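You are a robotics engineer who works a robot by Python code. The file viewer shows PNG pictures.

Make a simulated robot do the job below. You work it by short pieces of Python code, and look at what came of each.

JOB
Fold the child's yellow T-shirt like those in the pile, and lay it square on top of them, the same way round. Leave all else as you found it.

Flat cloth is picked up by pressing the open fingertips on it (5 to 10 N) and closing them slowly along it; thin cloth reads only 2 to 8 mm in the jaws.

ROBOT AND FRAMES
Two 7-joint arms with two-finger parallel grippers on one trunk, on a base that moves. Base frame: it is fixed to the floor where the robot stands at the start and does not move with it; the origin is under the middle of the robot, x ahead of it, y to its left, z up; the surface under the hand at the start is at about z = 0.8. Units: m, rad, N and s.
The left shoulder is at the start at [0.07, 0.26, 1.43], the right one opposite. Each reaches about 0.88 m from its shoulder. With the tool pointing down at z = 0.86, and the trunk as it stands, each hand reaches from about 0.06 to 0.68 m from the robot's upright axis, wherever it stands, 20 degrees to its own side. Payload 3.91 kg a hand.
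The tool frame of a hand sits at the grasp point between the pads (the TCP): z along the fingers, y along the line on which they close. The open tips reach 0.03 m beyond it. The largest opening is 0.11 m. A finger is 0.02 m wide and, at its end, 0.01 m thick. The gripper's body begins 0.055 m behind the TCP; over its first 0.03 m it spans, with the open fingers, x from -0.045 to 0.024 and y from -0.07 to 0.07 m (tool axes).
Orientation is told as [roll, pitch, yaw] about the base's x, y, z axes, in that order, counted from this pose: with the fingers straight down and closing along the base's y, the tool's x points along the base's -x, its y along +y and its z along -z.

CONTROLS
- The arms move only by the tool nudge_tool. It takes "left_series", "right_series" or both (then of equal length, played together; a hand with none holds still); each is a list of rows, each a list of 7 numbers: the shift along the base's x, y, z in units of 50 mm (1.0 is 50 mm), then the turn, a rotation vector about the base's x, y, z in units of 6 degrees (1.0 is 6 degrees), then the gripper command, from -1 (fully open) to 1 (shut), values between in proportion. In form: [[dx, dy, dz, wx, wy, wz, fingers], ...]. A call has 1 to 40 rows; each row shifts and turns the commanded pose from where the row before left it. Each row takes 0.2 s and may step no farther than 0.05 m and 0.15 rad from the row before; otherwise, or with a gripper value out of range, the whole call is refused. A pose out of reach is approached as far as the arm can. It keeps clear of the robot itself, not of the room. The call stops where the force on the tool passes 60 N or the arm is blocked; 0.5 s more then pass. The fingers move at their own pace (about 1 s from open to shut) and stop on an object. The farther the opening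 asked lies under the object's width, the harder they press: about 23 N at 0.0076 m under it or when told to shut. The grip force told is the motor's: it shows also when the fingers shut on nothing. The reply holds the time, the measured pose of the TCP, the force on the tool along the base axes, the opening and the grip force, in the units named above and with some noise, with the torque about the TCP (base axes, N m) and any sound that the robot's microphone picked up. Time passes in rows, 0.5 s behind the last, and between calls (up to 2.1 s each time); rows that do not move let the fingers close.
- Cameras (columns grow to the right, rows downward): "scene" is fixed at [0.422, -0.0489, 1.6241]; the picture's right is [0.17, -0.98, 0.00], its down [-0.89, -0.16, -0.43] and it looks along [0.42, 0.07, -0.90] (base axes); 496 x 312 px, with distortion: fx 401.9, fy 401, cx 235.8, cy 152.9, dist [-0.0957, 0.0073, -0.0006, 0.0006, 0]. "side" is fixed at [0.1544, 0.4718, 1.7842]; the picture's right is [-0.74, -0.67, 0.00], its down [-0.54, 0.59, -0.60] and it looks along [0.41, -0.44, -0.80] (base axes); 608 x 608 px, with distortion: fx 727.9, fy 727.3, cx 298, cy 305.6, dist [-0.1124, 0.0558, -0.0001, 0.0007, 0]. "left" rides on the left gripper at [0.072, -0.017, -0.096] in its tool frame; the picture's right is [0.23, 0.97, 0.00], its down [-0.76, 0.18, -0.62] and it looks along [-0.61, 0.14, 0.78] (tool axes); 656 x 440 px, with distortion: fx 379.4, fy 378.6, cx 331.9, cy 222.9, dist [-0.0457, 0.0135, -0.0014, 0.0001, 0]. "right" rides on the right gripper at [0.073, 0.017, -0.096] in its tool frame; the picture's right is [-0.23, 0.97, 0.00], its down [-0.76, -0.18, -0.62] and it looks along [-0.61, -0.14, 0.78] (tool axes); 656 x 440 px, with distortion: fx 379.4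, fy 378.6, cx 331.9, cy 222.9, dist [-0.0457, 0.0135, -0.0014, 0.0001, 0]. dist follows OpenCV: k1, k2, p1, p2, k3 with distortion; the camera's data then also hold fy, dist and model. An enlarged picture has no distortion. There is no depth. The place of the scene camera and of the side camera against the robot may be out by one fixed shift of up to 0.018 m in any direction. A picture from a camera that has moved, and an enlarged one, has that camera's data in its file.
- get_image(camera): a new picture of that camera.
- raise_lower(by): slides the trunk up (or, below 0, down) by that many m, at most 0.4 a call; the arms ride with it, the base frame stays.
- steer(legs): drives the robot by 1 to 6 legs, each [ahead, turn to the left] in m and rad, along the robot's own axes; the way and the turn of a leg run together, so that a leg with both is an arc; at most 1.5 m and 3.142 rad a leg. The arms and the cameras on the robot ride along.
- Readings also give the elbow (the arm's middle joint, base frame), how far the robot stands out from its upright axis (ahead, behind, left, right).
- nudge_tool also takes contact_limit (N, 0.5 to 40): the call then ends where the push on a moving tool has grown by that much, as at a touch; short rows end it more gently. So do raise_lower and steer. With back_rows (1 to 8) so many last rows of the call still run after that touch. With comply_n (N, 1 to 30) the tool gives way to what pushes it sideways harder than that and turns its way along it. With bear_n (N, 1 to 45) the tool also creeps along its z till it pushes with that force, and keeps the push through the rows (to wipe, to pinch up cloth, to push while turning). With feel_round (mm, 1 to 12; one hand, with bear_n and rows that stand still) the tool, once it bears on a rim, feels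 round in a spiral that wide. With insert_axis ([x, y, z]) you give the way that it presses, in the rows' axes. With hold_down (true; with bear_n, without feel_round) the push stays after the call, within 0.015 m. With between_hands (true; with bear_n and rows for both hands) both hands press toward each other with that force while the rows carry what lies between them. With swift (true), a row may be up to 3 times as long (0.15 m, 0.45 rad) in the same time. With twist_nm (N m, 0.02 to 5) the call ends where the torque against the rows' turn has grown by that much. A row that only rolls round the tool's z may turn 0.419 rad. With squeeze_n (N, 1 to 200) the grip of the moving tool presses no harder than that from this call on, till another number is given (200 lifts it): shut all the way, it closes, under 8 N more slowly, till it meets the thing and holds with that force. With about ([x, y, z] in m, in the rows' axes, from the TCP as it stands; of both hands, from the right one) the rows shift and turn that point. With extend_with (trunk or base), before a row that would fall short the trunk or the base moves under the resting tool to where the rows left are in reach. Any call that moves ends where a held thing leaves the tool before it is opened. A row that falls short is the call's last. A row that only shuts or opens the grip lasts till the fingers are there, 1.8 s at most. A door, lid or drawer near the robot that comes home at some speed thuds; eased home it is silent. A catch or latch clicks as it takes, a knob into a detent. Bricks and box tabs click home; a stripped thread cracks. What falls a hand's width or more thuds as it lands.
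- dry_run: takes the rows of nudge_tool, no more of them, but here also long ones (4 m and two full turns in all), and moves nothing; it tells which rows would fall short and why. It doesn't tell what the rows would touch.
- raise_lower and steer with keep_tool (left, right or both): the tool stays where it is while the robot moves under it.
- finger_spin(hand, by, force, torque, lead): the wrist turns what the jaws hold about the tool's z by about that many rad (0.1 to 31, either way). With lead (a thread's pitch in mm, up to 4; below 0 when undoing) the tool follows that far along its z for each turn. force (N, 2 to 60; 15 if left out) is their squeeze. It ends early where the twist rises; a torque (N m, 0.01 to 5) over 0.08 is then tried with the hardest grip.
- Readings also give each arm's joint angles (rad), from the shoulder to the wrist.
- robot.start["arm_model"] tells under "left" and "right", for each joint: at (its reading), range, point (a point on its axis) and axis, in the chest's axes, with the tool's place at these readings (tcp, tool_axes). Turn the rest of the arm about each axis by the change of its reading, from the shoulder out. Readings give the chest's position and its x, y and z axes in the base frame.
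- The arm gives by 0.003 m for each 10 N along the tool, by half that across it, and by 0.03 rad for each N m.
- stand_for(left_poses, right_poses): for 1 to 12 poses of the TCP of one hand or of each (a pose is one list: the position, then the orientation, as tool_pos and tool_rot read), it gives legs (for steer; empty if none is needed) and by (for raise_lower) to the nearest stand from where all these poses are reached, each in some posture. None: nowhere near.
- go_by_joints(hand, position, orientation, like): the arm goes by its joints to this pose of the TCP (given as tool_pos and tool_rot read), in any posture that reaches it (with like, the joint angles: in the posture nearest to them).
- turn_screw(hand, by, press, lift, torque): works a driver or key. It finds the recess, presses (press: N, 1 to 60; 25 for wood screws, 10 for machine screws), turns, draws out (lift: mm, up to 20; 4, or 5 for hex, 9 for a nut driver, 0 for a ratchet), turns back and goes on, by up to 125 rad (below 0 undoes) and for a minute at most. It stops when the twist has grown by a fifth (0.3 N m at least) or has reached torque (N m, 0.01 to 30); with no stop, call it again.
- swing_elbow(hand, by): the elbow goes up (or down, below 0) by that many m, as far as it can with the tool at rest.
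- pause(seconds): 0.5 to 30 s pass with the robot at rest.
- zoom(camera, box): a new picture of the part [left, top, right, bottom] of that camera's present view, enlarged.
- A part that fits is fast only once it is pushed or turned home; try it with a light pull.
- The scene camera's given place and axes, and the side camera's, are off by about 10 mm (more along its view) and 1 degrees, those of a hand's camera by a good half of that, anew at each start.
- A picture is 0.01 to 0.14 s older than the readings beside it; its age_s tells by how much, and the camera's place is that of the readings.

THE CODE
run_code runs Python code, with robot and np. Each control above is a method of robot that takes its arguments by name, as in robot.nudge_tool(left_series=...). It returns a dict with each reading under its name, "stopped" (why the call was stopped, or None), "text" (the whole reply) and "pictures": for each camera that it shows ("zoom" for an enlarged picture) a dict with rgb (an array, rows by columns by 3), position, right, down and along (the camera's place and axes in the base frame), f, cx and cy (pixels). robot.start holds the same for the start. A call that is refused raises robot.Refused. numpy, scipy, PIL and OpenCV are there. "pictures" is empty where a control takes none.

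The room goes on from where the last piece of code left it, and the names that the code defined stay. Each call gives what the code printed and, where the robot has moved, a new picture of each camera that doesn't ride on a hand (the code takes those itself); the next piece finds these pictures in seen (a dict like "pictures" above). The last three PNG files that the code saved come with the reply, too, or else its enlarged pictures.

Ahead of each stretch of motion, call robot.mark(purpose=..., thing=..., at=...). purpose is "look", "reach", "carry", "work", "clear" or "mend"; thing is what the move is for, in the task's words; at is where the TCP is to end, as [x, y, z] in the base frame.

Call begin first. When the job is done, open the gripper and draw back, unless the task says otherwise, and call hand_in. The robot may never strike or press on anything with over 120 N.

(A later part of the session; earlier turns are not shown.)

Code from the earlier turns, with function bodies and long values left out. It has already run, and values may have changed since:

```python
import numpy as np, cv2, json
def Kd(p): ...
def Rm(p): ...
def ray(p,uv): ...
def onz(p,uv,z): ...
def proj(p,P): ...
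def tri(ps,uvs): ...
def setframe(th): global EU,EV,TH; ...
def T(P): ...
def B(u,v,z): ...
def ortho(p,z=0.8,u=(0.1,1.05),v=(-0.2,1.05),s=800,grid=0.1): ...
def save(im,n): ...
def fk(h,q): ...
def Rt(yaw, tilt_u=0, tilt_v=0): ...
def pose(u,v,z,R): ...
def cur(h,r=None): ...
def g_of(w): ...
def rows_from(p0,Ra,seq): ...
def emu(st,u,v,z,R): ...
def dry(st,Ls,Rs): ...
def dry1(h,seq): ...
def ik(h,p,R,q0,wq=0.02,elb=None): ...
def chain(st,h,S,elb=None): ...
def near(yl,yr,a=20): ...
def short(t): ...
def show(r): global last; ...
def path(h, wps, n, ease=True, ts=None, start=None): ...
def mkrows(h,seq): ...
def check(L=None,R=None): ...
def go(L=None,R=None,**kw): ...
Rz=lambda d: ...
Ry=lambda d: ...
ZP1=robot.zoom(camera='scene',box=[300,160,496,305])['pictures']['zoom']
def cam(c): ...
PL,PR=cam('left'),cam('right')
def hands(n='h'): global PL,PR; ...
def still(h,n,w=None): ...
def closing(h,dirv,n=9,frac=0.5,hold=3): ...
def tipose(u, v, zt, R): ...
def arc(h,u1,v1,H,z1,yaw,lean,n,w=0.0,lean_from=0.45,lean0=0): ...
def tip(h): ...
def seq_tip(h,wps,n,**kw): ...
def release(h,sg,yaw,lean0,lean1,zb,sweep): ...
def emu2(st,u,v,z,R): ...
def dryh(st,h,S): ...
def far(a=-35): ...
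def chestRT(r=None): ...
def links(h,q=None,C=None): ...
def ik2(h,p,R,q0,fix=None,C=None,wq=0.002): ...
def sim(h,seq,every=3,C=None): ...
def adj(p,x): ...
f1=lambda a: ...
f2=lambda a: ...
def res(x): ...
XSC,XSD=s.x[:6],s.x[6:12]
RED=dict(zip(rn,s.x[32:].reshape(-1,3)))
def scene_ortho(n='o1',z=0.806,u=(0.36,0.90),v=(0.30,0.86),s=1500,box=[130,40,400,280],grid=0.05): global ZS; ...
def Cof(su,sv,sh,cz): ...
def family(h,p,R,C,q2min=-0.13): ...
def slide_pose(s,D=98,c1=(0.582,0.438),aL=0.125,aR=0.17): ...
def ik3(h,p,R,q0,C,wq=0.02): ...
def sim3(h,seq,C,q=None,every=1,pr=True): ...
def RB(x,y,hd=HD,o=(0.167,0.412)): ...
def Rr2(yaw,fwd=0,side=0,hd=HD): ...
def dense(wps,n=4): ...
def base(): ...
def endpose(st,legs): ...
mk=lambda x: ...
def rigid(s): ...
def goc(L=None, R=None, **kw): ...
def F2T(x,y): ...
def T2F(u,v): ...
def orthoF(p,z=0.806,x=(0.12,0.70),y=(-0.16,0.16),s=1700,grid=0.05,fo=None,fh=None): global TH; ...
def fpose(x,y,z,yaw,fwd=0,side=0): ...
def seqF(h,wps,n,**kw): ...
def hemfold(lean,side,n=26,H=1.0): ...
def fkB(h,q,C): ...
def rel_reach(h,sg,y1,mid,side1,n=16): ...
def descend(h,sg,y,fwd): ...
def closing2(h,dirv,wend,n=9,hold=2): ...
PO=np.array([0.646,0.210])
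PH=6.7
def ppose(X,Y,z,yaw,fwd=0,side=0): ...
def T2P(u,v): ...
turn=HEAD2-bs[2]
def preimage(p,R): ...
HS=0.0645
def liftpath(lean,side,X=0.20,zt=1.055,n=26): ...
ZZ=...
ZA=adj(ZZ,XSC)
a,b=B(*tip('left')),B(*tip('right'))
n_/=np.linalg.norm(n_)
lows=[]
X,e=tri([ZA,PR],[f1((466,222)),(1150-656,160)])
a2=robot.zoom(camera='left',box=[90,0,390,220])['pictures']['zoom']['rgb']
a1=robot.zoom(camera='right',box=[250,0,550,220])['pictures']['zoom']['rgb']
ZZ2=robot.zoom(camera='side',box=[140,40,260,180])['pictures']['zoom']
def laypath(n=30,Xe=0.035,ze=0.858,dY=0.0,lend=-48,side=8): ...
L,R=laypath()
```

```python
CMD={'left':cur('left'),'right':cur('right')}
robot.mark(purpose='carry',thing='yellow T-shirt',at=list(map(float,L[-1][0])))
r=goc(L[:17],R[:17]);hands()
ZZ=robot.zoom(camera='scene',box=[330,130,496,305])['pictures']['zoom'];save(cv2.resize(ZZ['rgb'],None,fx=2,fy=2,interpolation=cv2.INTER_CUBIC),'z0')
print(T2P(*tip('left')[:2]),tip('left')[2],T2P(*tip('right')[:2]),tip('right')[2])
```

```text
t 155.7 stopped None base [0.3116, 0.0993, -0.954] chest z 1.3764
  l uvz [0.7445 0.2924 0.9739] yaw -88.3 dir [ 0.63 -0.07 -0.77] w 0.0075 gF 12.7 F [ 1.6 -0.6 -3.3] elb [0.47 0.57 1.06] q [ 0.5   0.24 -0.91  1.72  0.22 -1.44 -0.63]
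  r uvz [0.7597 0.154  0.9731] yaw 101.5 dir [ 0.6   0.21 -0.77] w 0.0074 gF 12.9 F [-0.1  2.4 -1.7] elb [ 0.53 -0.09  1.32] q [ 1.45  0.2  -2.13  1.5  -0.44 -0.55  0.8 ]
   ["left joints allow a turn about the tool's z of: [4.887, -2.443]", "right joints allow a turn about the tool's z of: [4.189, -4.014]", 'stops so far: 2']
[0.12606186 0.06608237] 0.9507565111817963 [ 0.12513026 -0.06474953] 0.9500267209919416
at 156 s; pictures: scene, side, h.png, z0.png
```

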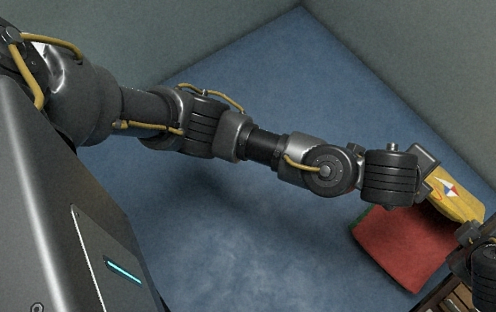

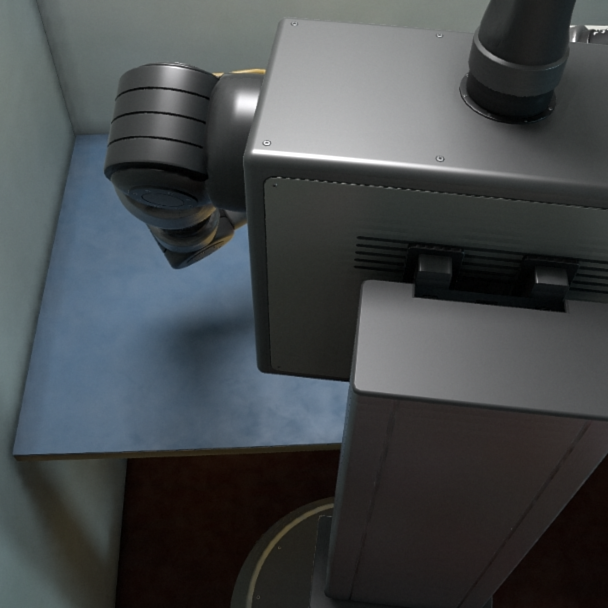

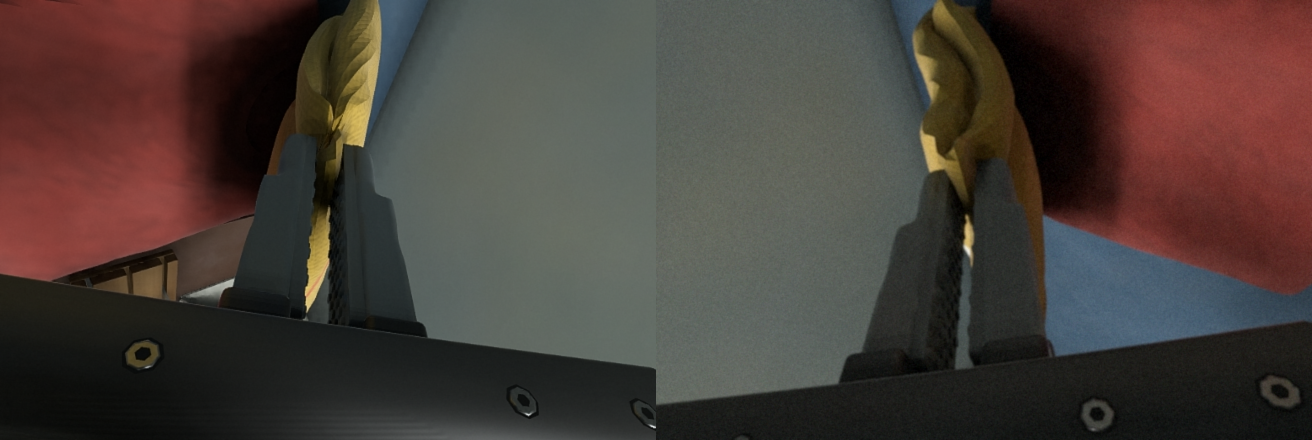

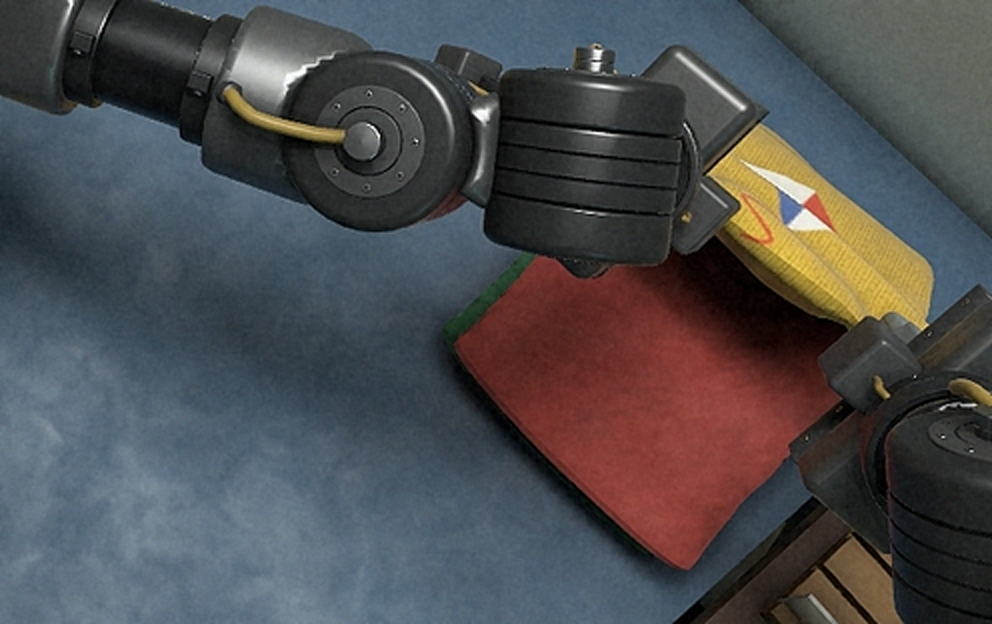

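```python
r=goc(L[17:],R[17:]);hands()
def pileview(z=0.85,n='o1'):
    global ZZ
    ZZ=adj(robot.zoom(camera='scene',box=[330,140,496,305])['pictures']['zoom'],XSC)
    save(cv2.resize(ZZ['rgb'],None,fx=2,fy=2,interpolation=cv2.INTER_CUBIC),'z0')
    kw=dict(x=(-0.04,0.28),y=(-0.12,0.13),s=2200,grid=0.02,fo=PO,fh=PH)
    save(np.hstack([orthoF(adj(ZP1,XSC),z=0.834,**kw),orthoF(ZZ,z=z,**kw)]),n)
pileview()
print(T2P(*tip('left')[:2]),tip('left')[2],T2P(*tip('right')[:2]),tip('right')[2])
```

```text
t 159.4 stopped None base [0.3117, 0.0993, -0.954] chest z 1.3751
  l uvz [0.6509 0.2815 0.8783] yaw -89.2 dir [ 0.74 -0.05 -0.67] w 0.0075 gF 12.9 F [ 1.7 -1.  -3.2] elb [0.54 0.57 1.11] q [ 0.82  0.28 -1.97  1.64  0.73 -1.42 -0.14]
  r uvz [0.6674 0.1432 0.8785] yaw 102.7 dir [ 0.71  0.23 -0.66] w 0.0074 gF 13.5 F [ 0.3  2.3 -0.8] elb [ 0.47 -0.14  1.2 ] q [ 1.1   0.35 -2.16  1.62  0.16 -0.86  0.22]
   ["left joints allow a turn about the tool's z of: [5.411, -4.363]", "right joints allow a turn about the tool's z of: [4.538, -3.665]", 'stops so far: 2']
[0.03520474 0.06623973] 0.8583460879805443 [ 0.0355778  -0.06465274] 0.8586313272500498
at 159 s; pictures: scene, side, h.png, z0.png, o1.png
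```

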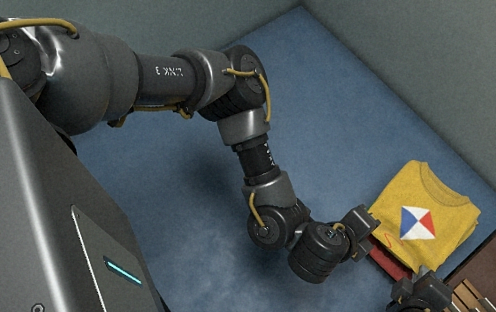

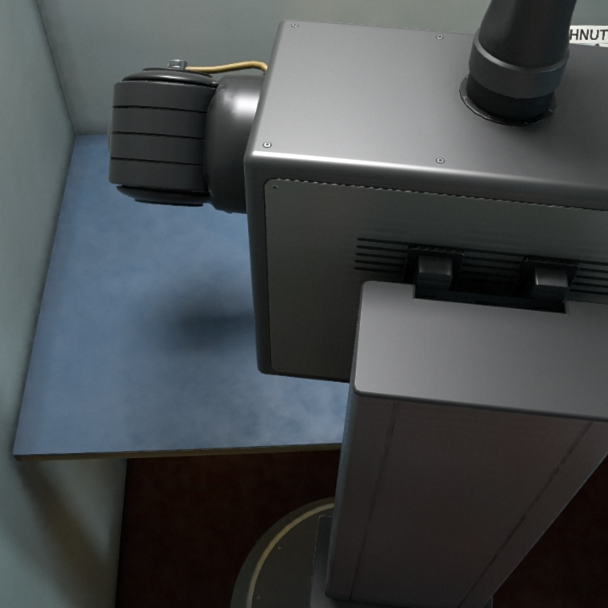

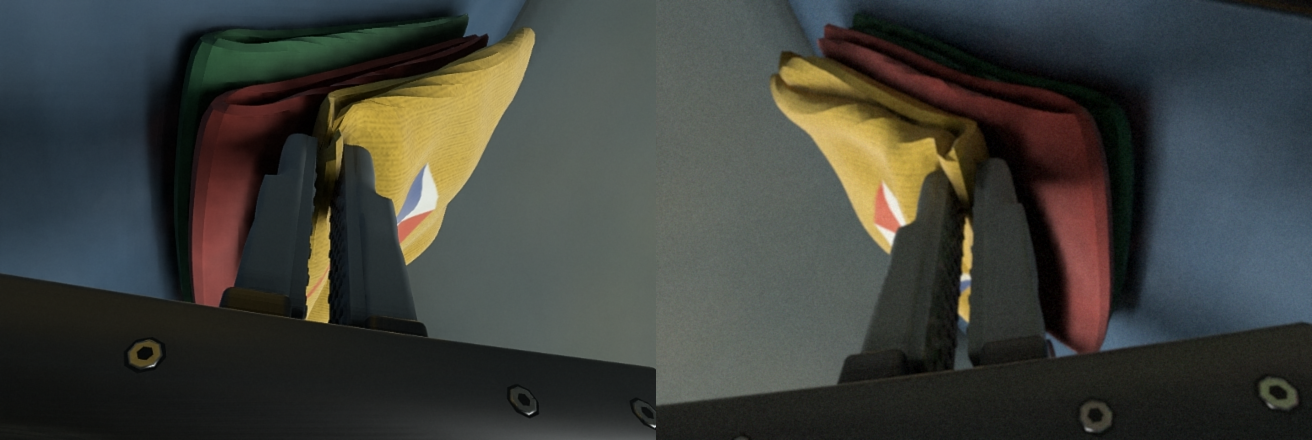

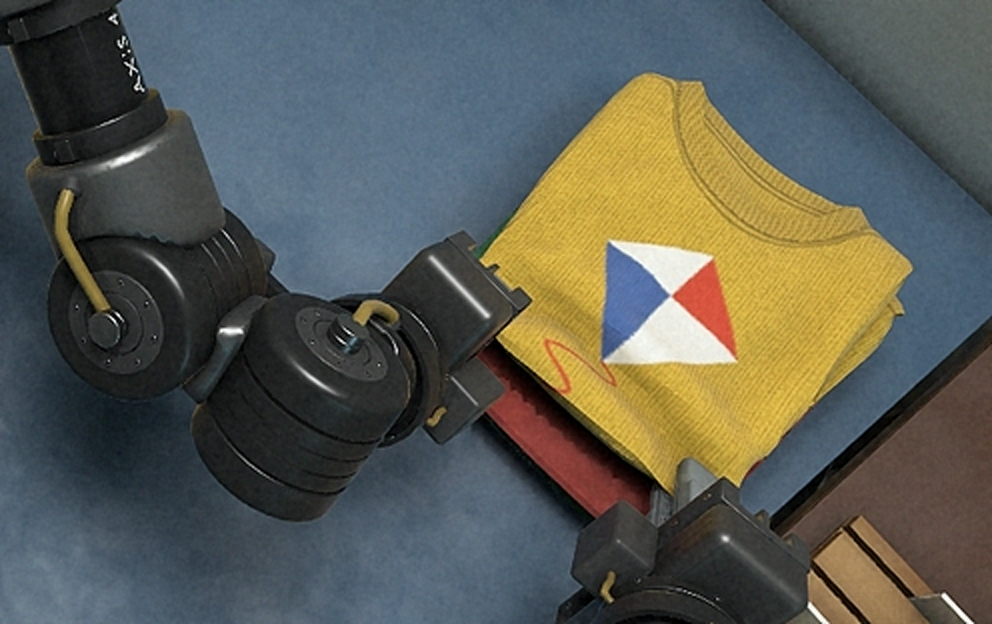

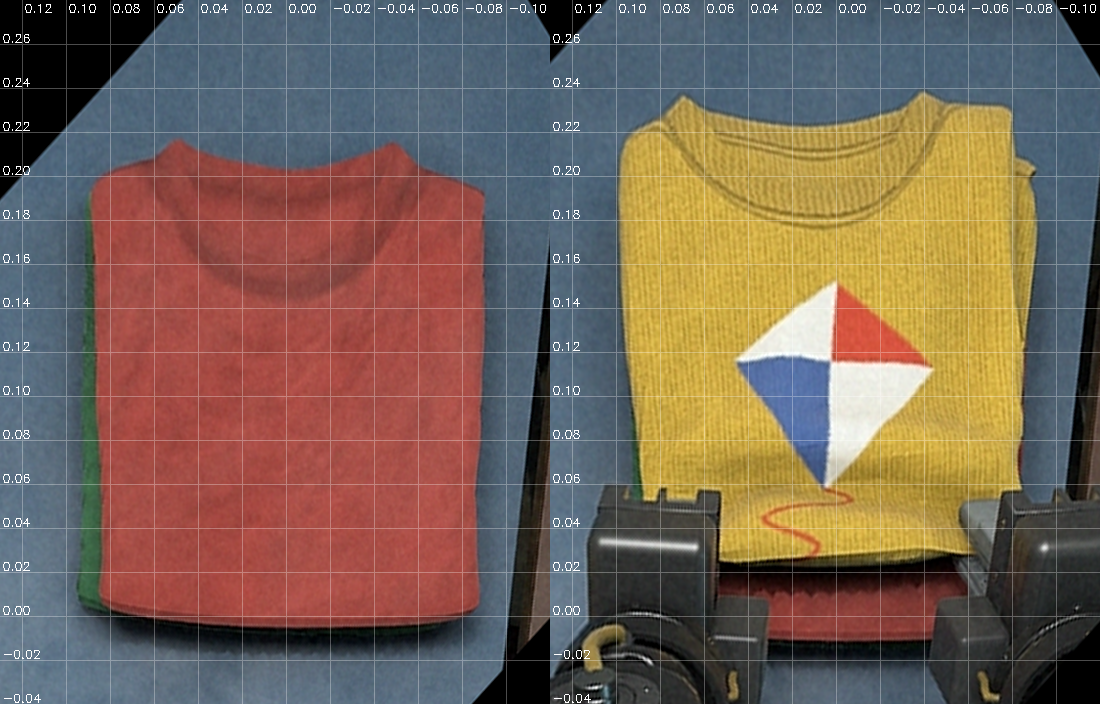

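```python
for nm,cs,uv in (('L shoulder',[ZZ,PL],[f1((642,74)),(531,28)]),('R shoulder',[ZZ,PR],[f1((912,270)),(771-656,83)]),('kite L',[ZZ,PL],[f1((609,241)),(428,163)]),('kite R',[ZZ,PR],[f1((738,359)),(882-656,182)])):
    X,e=tri(cs,uv);t=T(X);print(nm,np.round(T2P(*t[:2]),3),round(t[2],3),e)
for k,v in RED.items(): print(k,np.round(T2P(*v[:2]),3),round(v[2],3))
a2=robot.zoom(camera='left',box=[280,0,560,190])['pictures']['zoom']['rgb'];a1=robot.zoom(camera='right',box=[90,0,370,190])['pictures']['zoom']['rgb']
save((255*(np.hstack([a2,a1])[::-1,::-1]/255.)**0.6).astype(np.uint8),'z1')
```

```text
L shoulder [0.215 0.098] 0.85 [array([-0.9, -1.3]), array([-2.4,  2.7])]
R shoulder [ 0.21  -0.076] 0.879 [array([2.4, 0.7]), array([3.6, 2.5])]
kite L [0.107 0.046] 0.867 [array([-0.1, -0.3]), array([-0.7,  0.5])]
kite R [ 0.102 -0.041] 0.877 [array([2.6, 0.1]), array([4.4, 2.3])]
neckL [0.218 0.049] 0.831
neckR [ 0.219 -0.051] 0.829
shL [0.192 0.088] 0.84
shR [ 0.192 -0.09 ] 0.835
botL [0.008 0.082] 0.831
botR [ 0.006 -0.088] 0.833
at 159 s; pictures: z1.png
```

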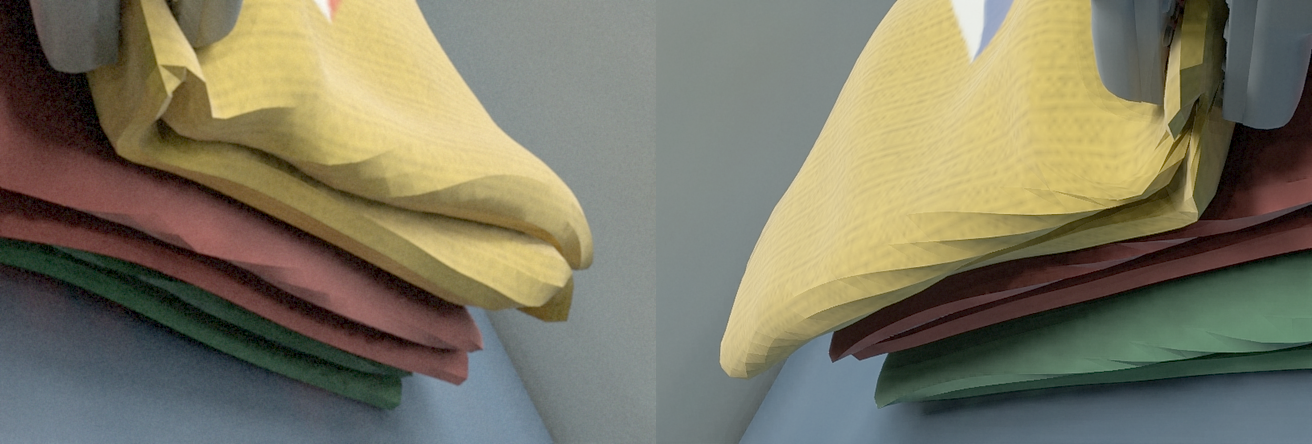

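```python
def S_(h,sg,lst): return [(*ppose(X,sg*(HS+0.001)-0.002,z,-90*sg,l,8*sg),w) for X,z,l,w in lst]
pull=[(0.0335,0.8577,-48.5,0),(0.0295,0.857,-50,0),(0.025,0.8565,-51.5,0),(0.022,0.856,-52,0),(0.0215,0.856,-52,0)]
robot.mark(purpose='carry',thing='yellow T-shirt',at=list(map(float,S_('left',1,pull)[-1][0])))
L,R=S_('left',1,pull),S_('right',-1,pull)
let=[(0.0215,0.857,-52,0.016),(0.0205,0.859,-52,0.026),(0.016,0.860,-52,0.030),(0.007,0.861,-52,0.030),(-0.006,0.863,-52,0.030),(-0.021,0.867,-52,0.030),(-0.036,0.874,-51,0.030),(-0.046,0.882,-50,0.030)]
L2,R2=S_('left',1,let),S_('right',-1,let)
if check(L+L2,R+R2):
    r=goc(L,R);pileview(z=0.86,n='o2')
    robot.mark(purpose='clear',thing='yellow T-shirt',at=list(map(float,L2[-1][0])))
    r=goc(L2,R2);hands();pileview(z=0.858)
```

```text
left_series 13 max step 0.016 m 0.026 rad
right_series 13 max step 0.016 m 0.026 rad
every row is in reach
t 160.8 stopped None base [0.3116, 0.0993, -0.954] chest z 1.3753
  l uvz [0.6363 0.2778 0.8747] yaw -89.7 dir [ 0.79 -0.05 -0.61] w 0.0075 gF 13.5 F [ 1.7 -0.8 -3.3] elb [0.56 0.53 1.13] q [ 0.92  0.18 -2.24  1.62  0.88 -1.51 -0.03]
  r uvz [0.6527 0.1399 0.8748] yaw 103.1 dir [ 0.76  0.23 -0.61] w 0.0075 gF 13.0 F [ 0.2  2.6 -1.2] elb [ 0.45 -0.15  1.17] q [ 1.01  0.39 -2.14  1.64  0.39 -0.87 -0.03]
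   ["left joints allow a turn about the tool's z of: [5.411, -4.538]", "right joints allow a turn about the tool's z of: [4.538, -3.316]", 'stops so far: 2']
t 163.1 stopped None base [0.3116, 0.0993, -0.954] chest z 1.3756
  l uvz [0.5689 0.2703 0.9013] yaw -89.7 dir [ 0.77 -0.05 -0.63] w 0.0303 gF 0.1 F [ 1.3 -0.6 -3.6] elb [0.58 0.48 1.17] q [ 1.06  0.05 -2.46  1.83  0.78 -1.76  0.3 ]
  r uvz [0.5856 0.1315 0.9008] yaw 102.9 dir [ 0.74  0.23 -0.64] w 0.0302 gF 0.1 F [-0.3  2.4 -1.4] elb [ 0.42 -0.18  1.16] q [ 0.96  0.48 -2.17  1.9   0.62 -1.01 -0.28]
   ["left joints allow a turn about the tool's z of: [4.363, -2.793]", "right joints allow a turn about the tool's z of: [4.538, -2.967]", 'stops so far: 2']
at 163 s; pictures: scene, side, h.png, z0.png, o1.png
```

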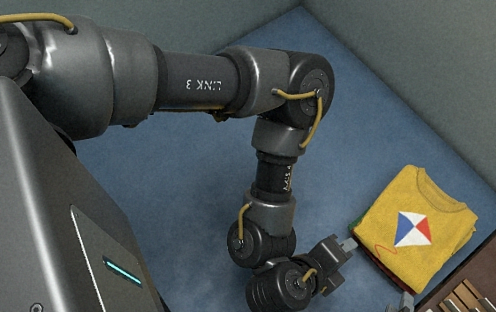

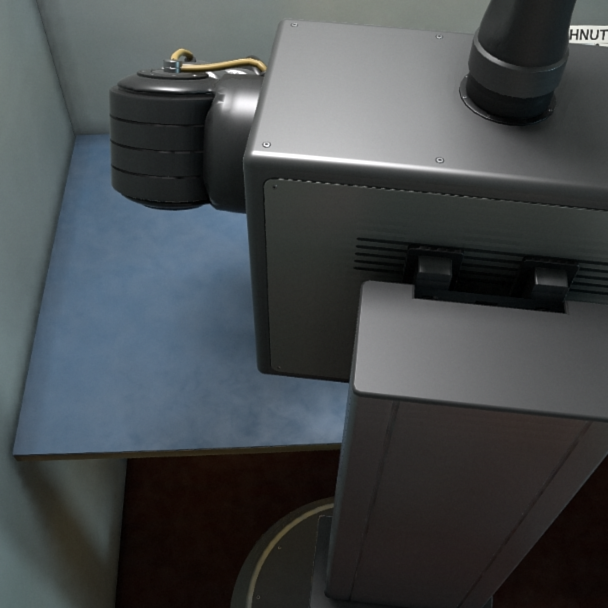

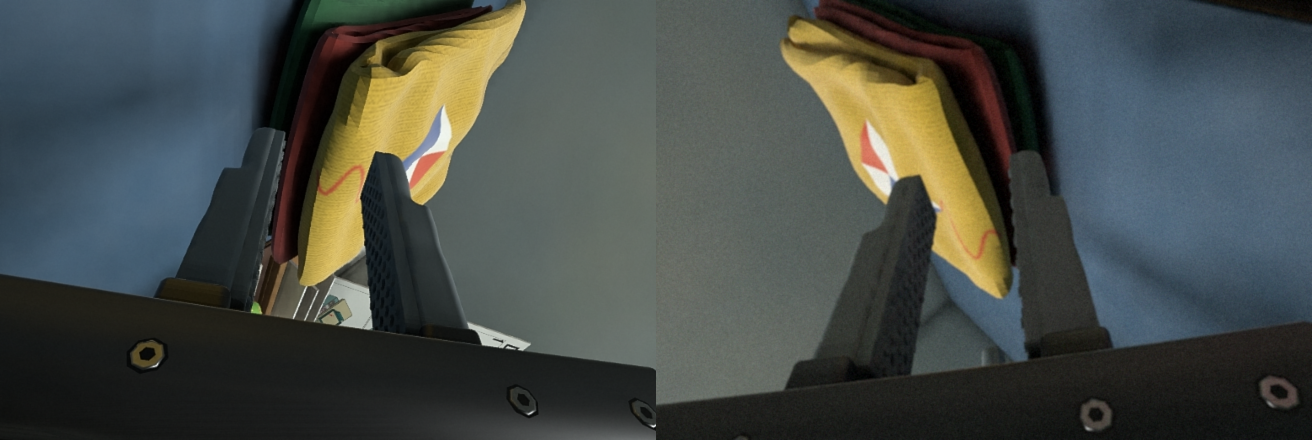

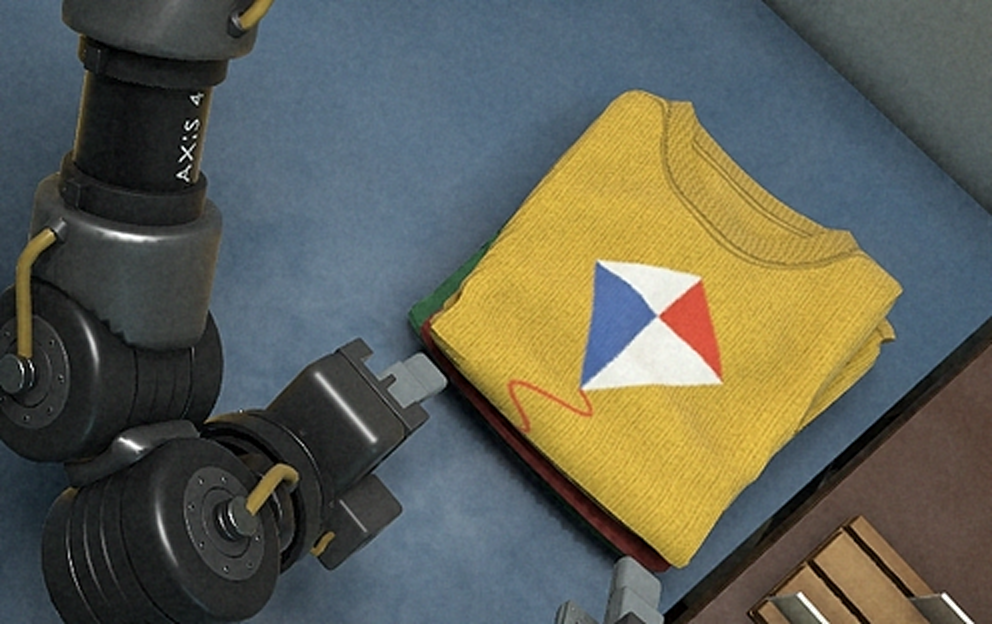

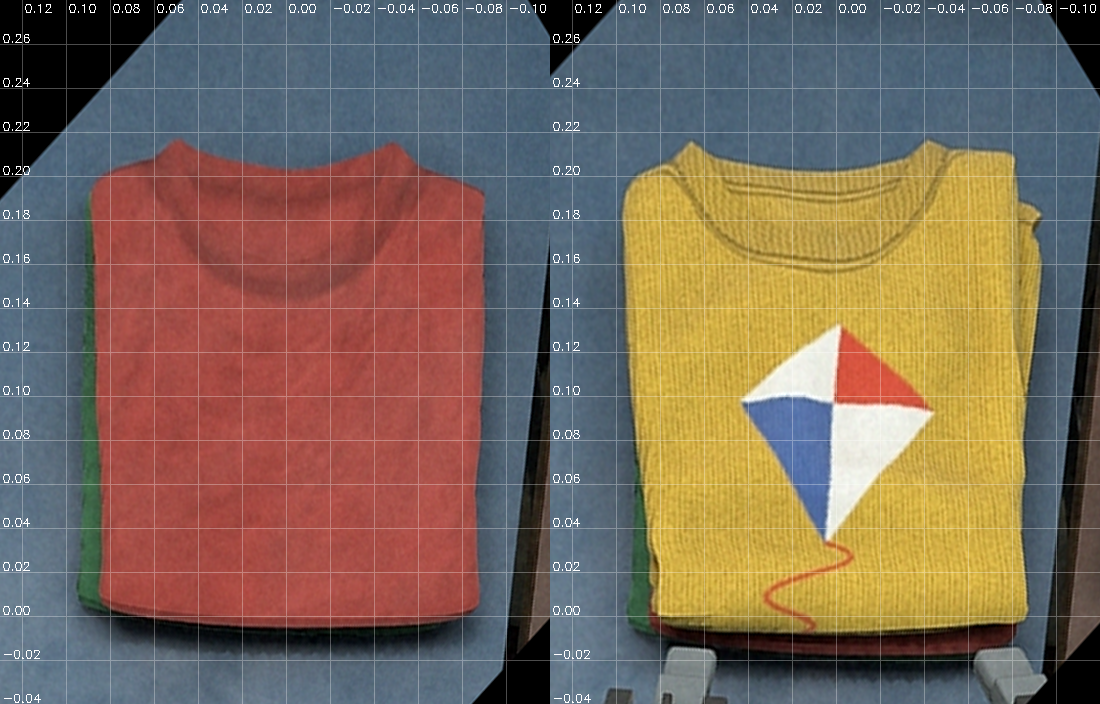

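```python
ok=False
for X,z,l,dy,s_ in ((-0.085,0.975,-38,0.06,10),(-0.07,0.97,-42,0.04,8),(-0.06,0.97,-45,0.06,8)):
    L=path('left',[(*ppose(X,HS+dy+0.03,z,-90,l,s_),0.11)],9);R=path('right',[(*ppose(X,-HS-dy*0.3,z,90,l,-s_),0.11)],9)
    if check(L,R): ok=True;break
if ok:
    robot.mark(purpose='clear',thing='yellow T-shirt',at=list(map(float,L[-1][0])))
    r=go(L,R);hands();pileview(z=0.858)
```

```text
left_series 9 max step 0.020 m 0.032 rad
right_series 9 max step 0.015 m 0.031 rad
every row is in reach
t 165.4 stopped None base [0.3116, 0.0993, -0.954] chest z 1.3747
  l uvz [0.5256 0.3563 0.9984] yaw -89.3 dir [ 0.62 -0.1  -0.78] w 0.1099 gF 0.1 F [ 1.3 -0.4 -3.2] elb [0.58 0.63 1.19] q [ 1.06  0.46 -2.14  2.4   0.37 -1.84  0.38]
  r uvz [0.5535 0.1112 0.9987] yaw 102.7 dir [ 0.58  0.24 -0.78] w 0.1096 gF 0.1 F [-0.3  2.1 -1.7] elb [ 0.46 -0.2   1.27] q [ 1.3   0.55 -1.96  2.26 -0.68 -1.07  0.87]
   ["left joints allow a turn about the tool's z of: [0.175, -2.618]", "right joints allow a turn about the tool's z of: [2.094, -3.84]", 'stops so far: 2']
at 165 s; pictures: scene, side, h.png, z0.png, o1.png
```

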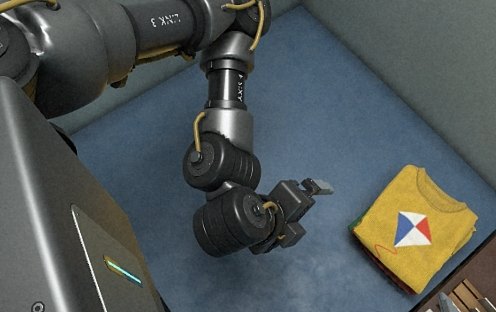

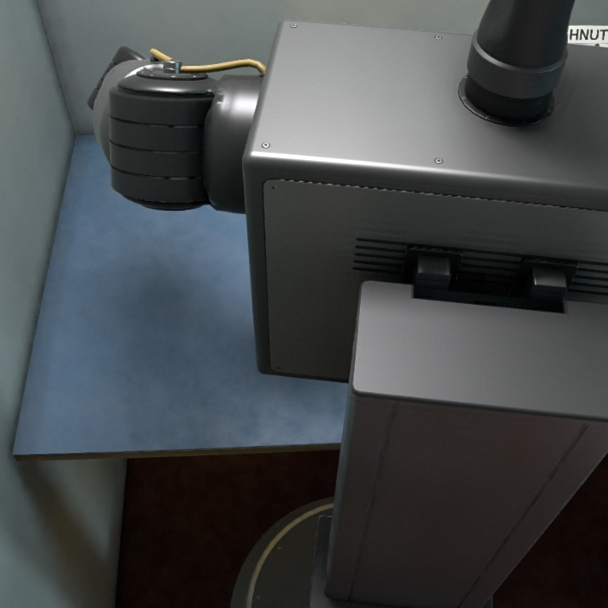

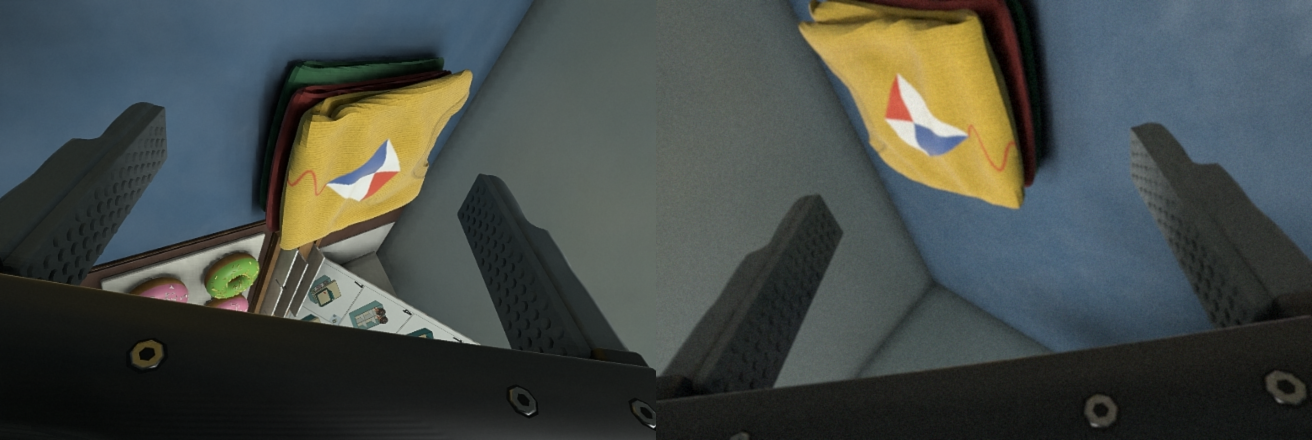

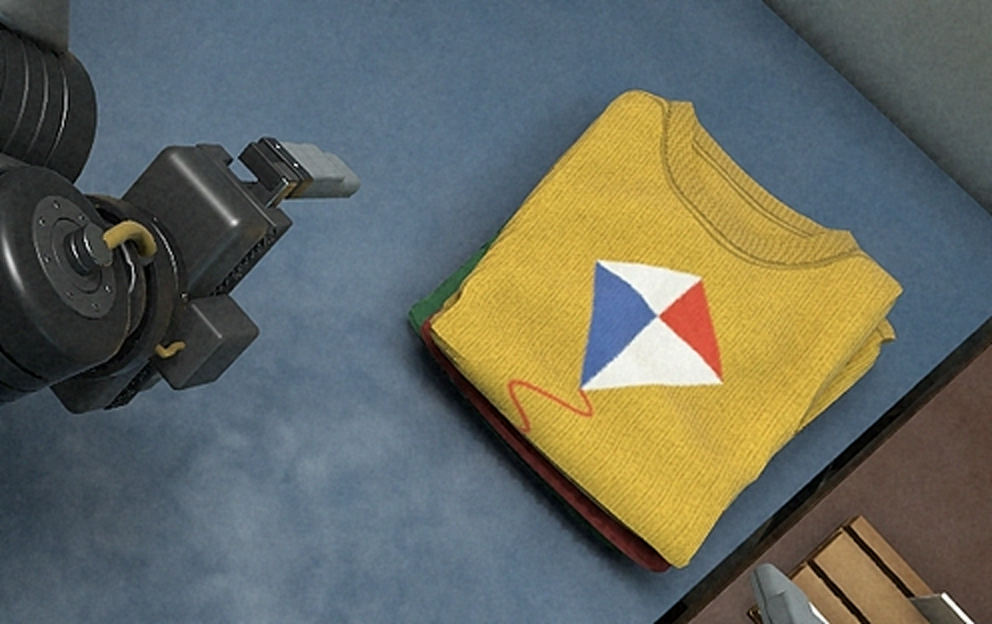

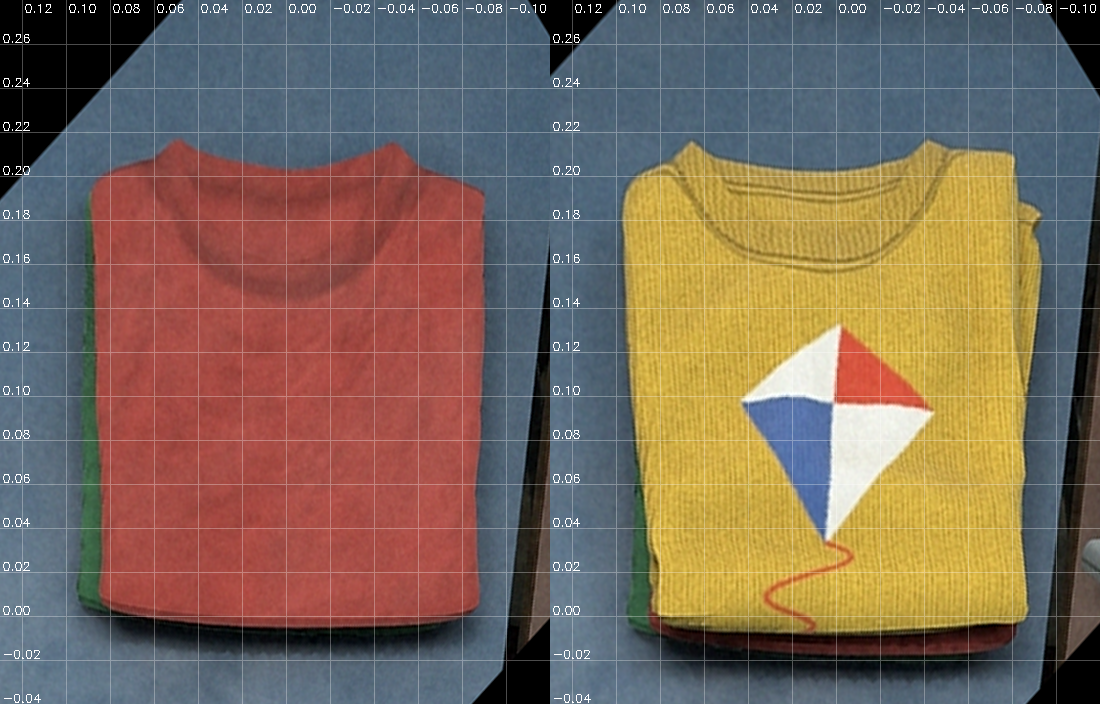

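```python
a2=robot.zoom(camera='left',box=[220,40,500,260])['pictures']['zoom']['rgb'];a1=robot.zoom(camera='right',box=[120,0,420,220])['pictures']['zoom']['rgb']
save((255*(np.hstack([np.rot90(a2,1),np.rot90(a1,-1)])/255.)**0.7).astype(np.uint8),'z1')
kw=dict(x=(-0.04,0.28),y=(-0.16,0.13),s=1900,grid=0.02,fo=PO,fh=PH)
save(np.hstack([orthoF(adj(ZP1,XSC),z=0.83,**kw),orthoF(ZZ,z=0.83,**kw)]),'o2')
```

```text
at 165 s; pictures: z1.png, o2.png
```

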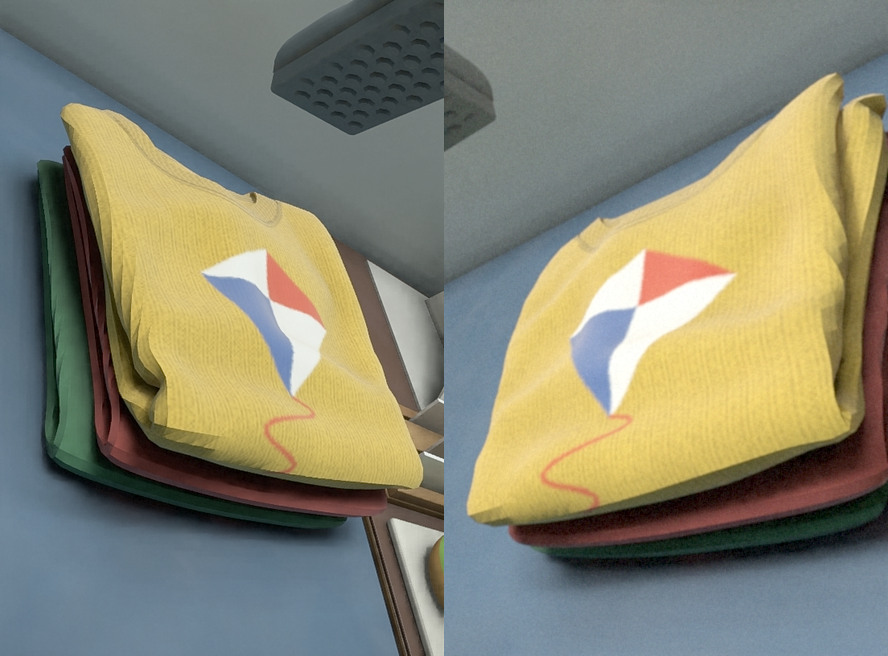

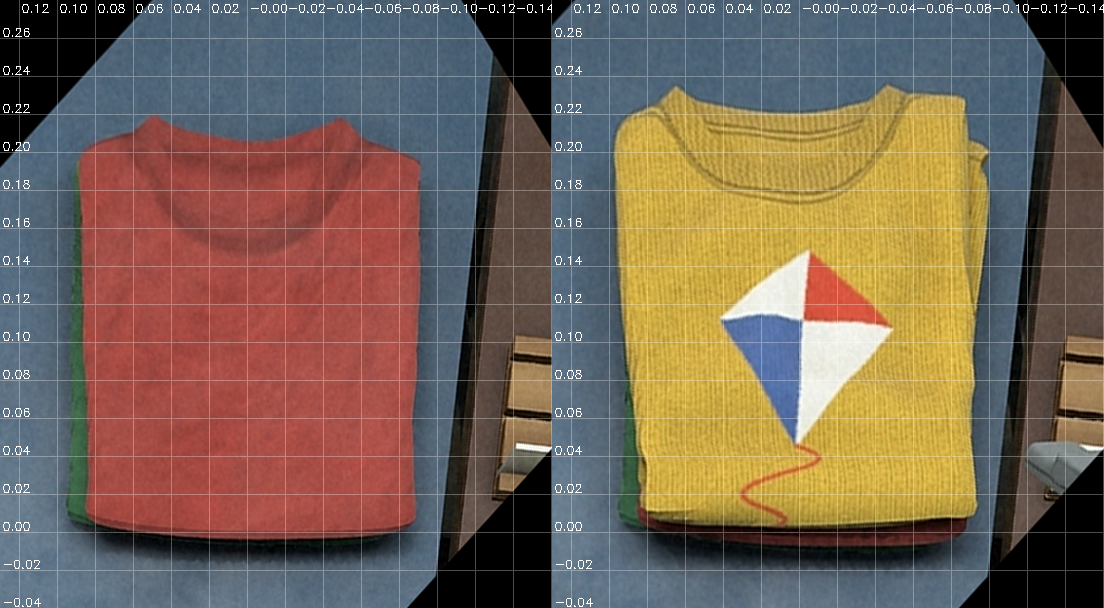

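Request:
hand_in()

```text
Handed in.
```

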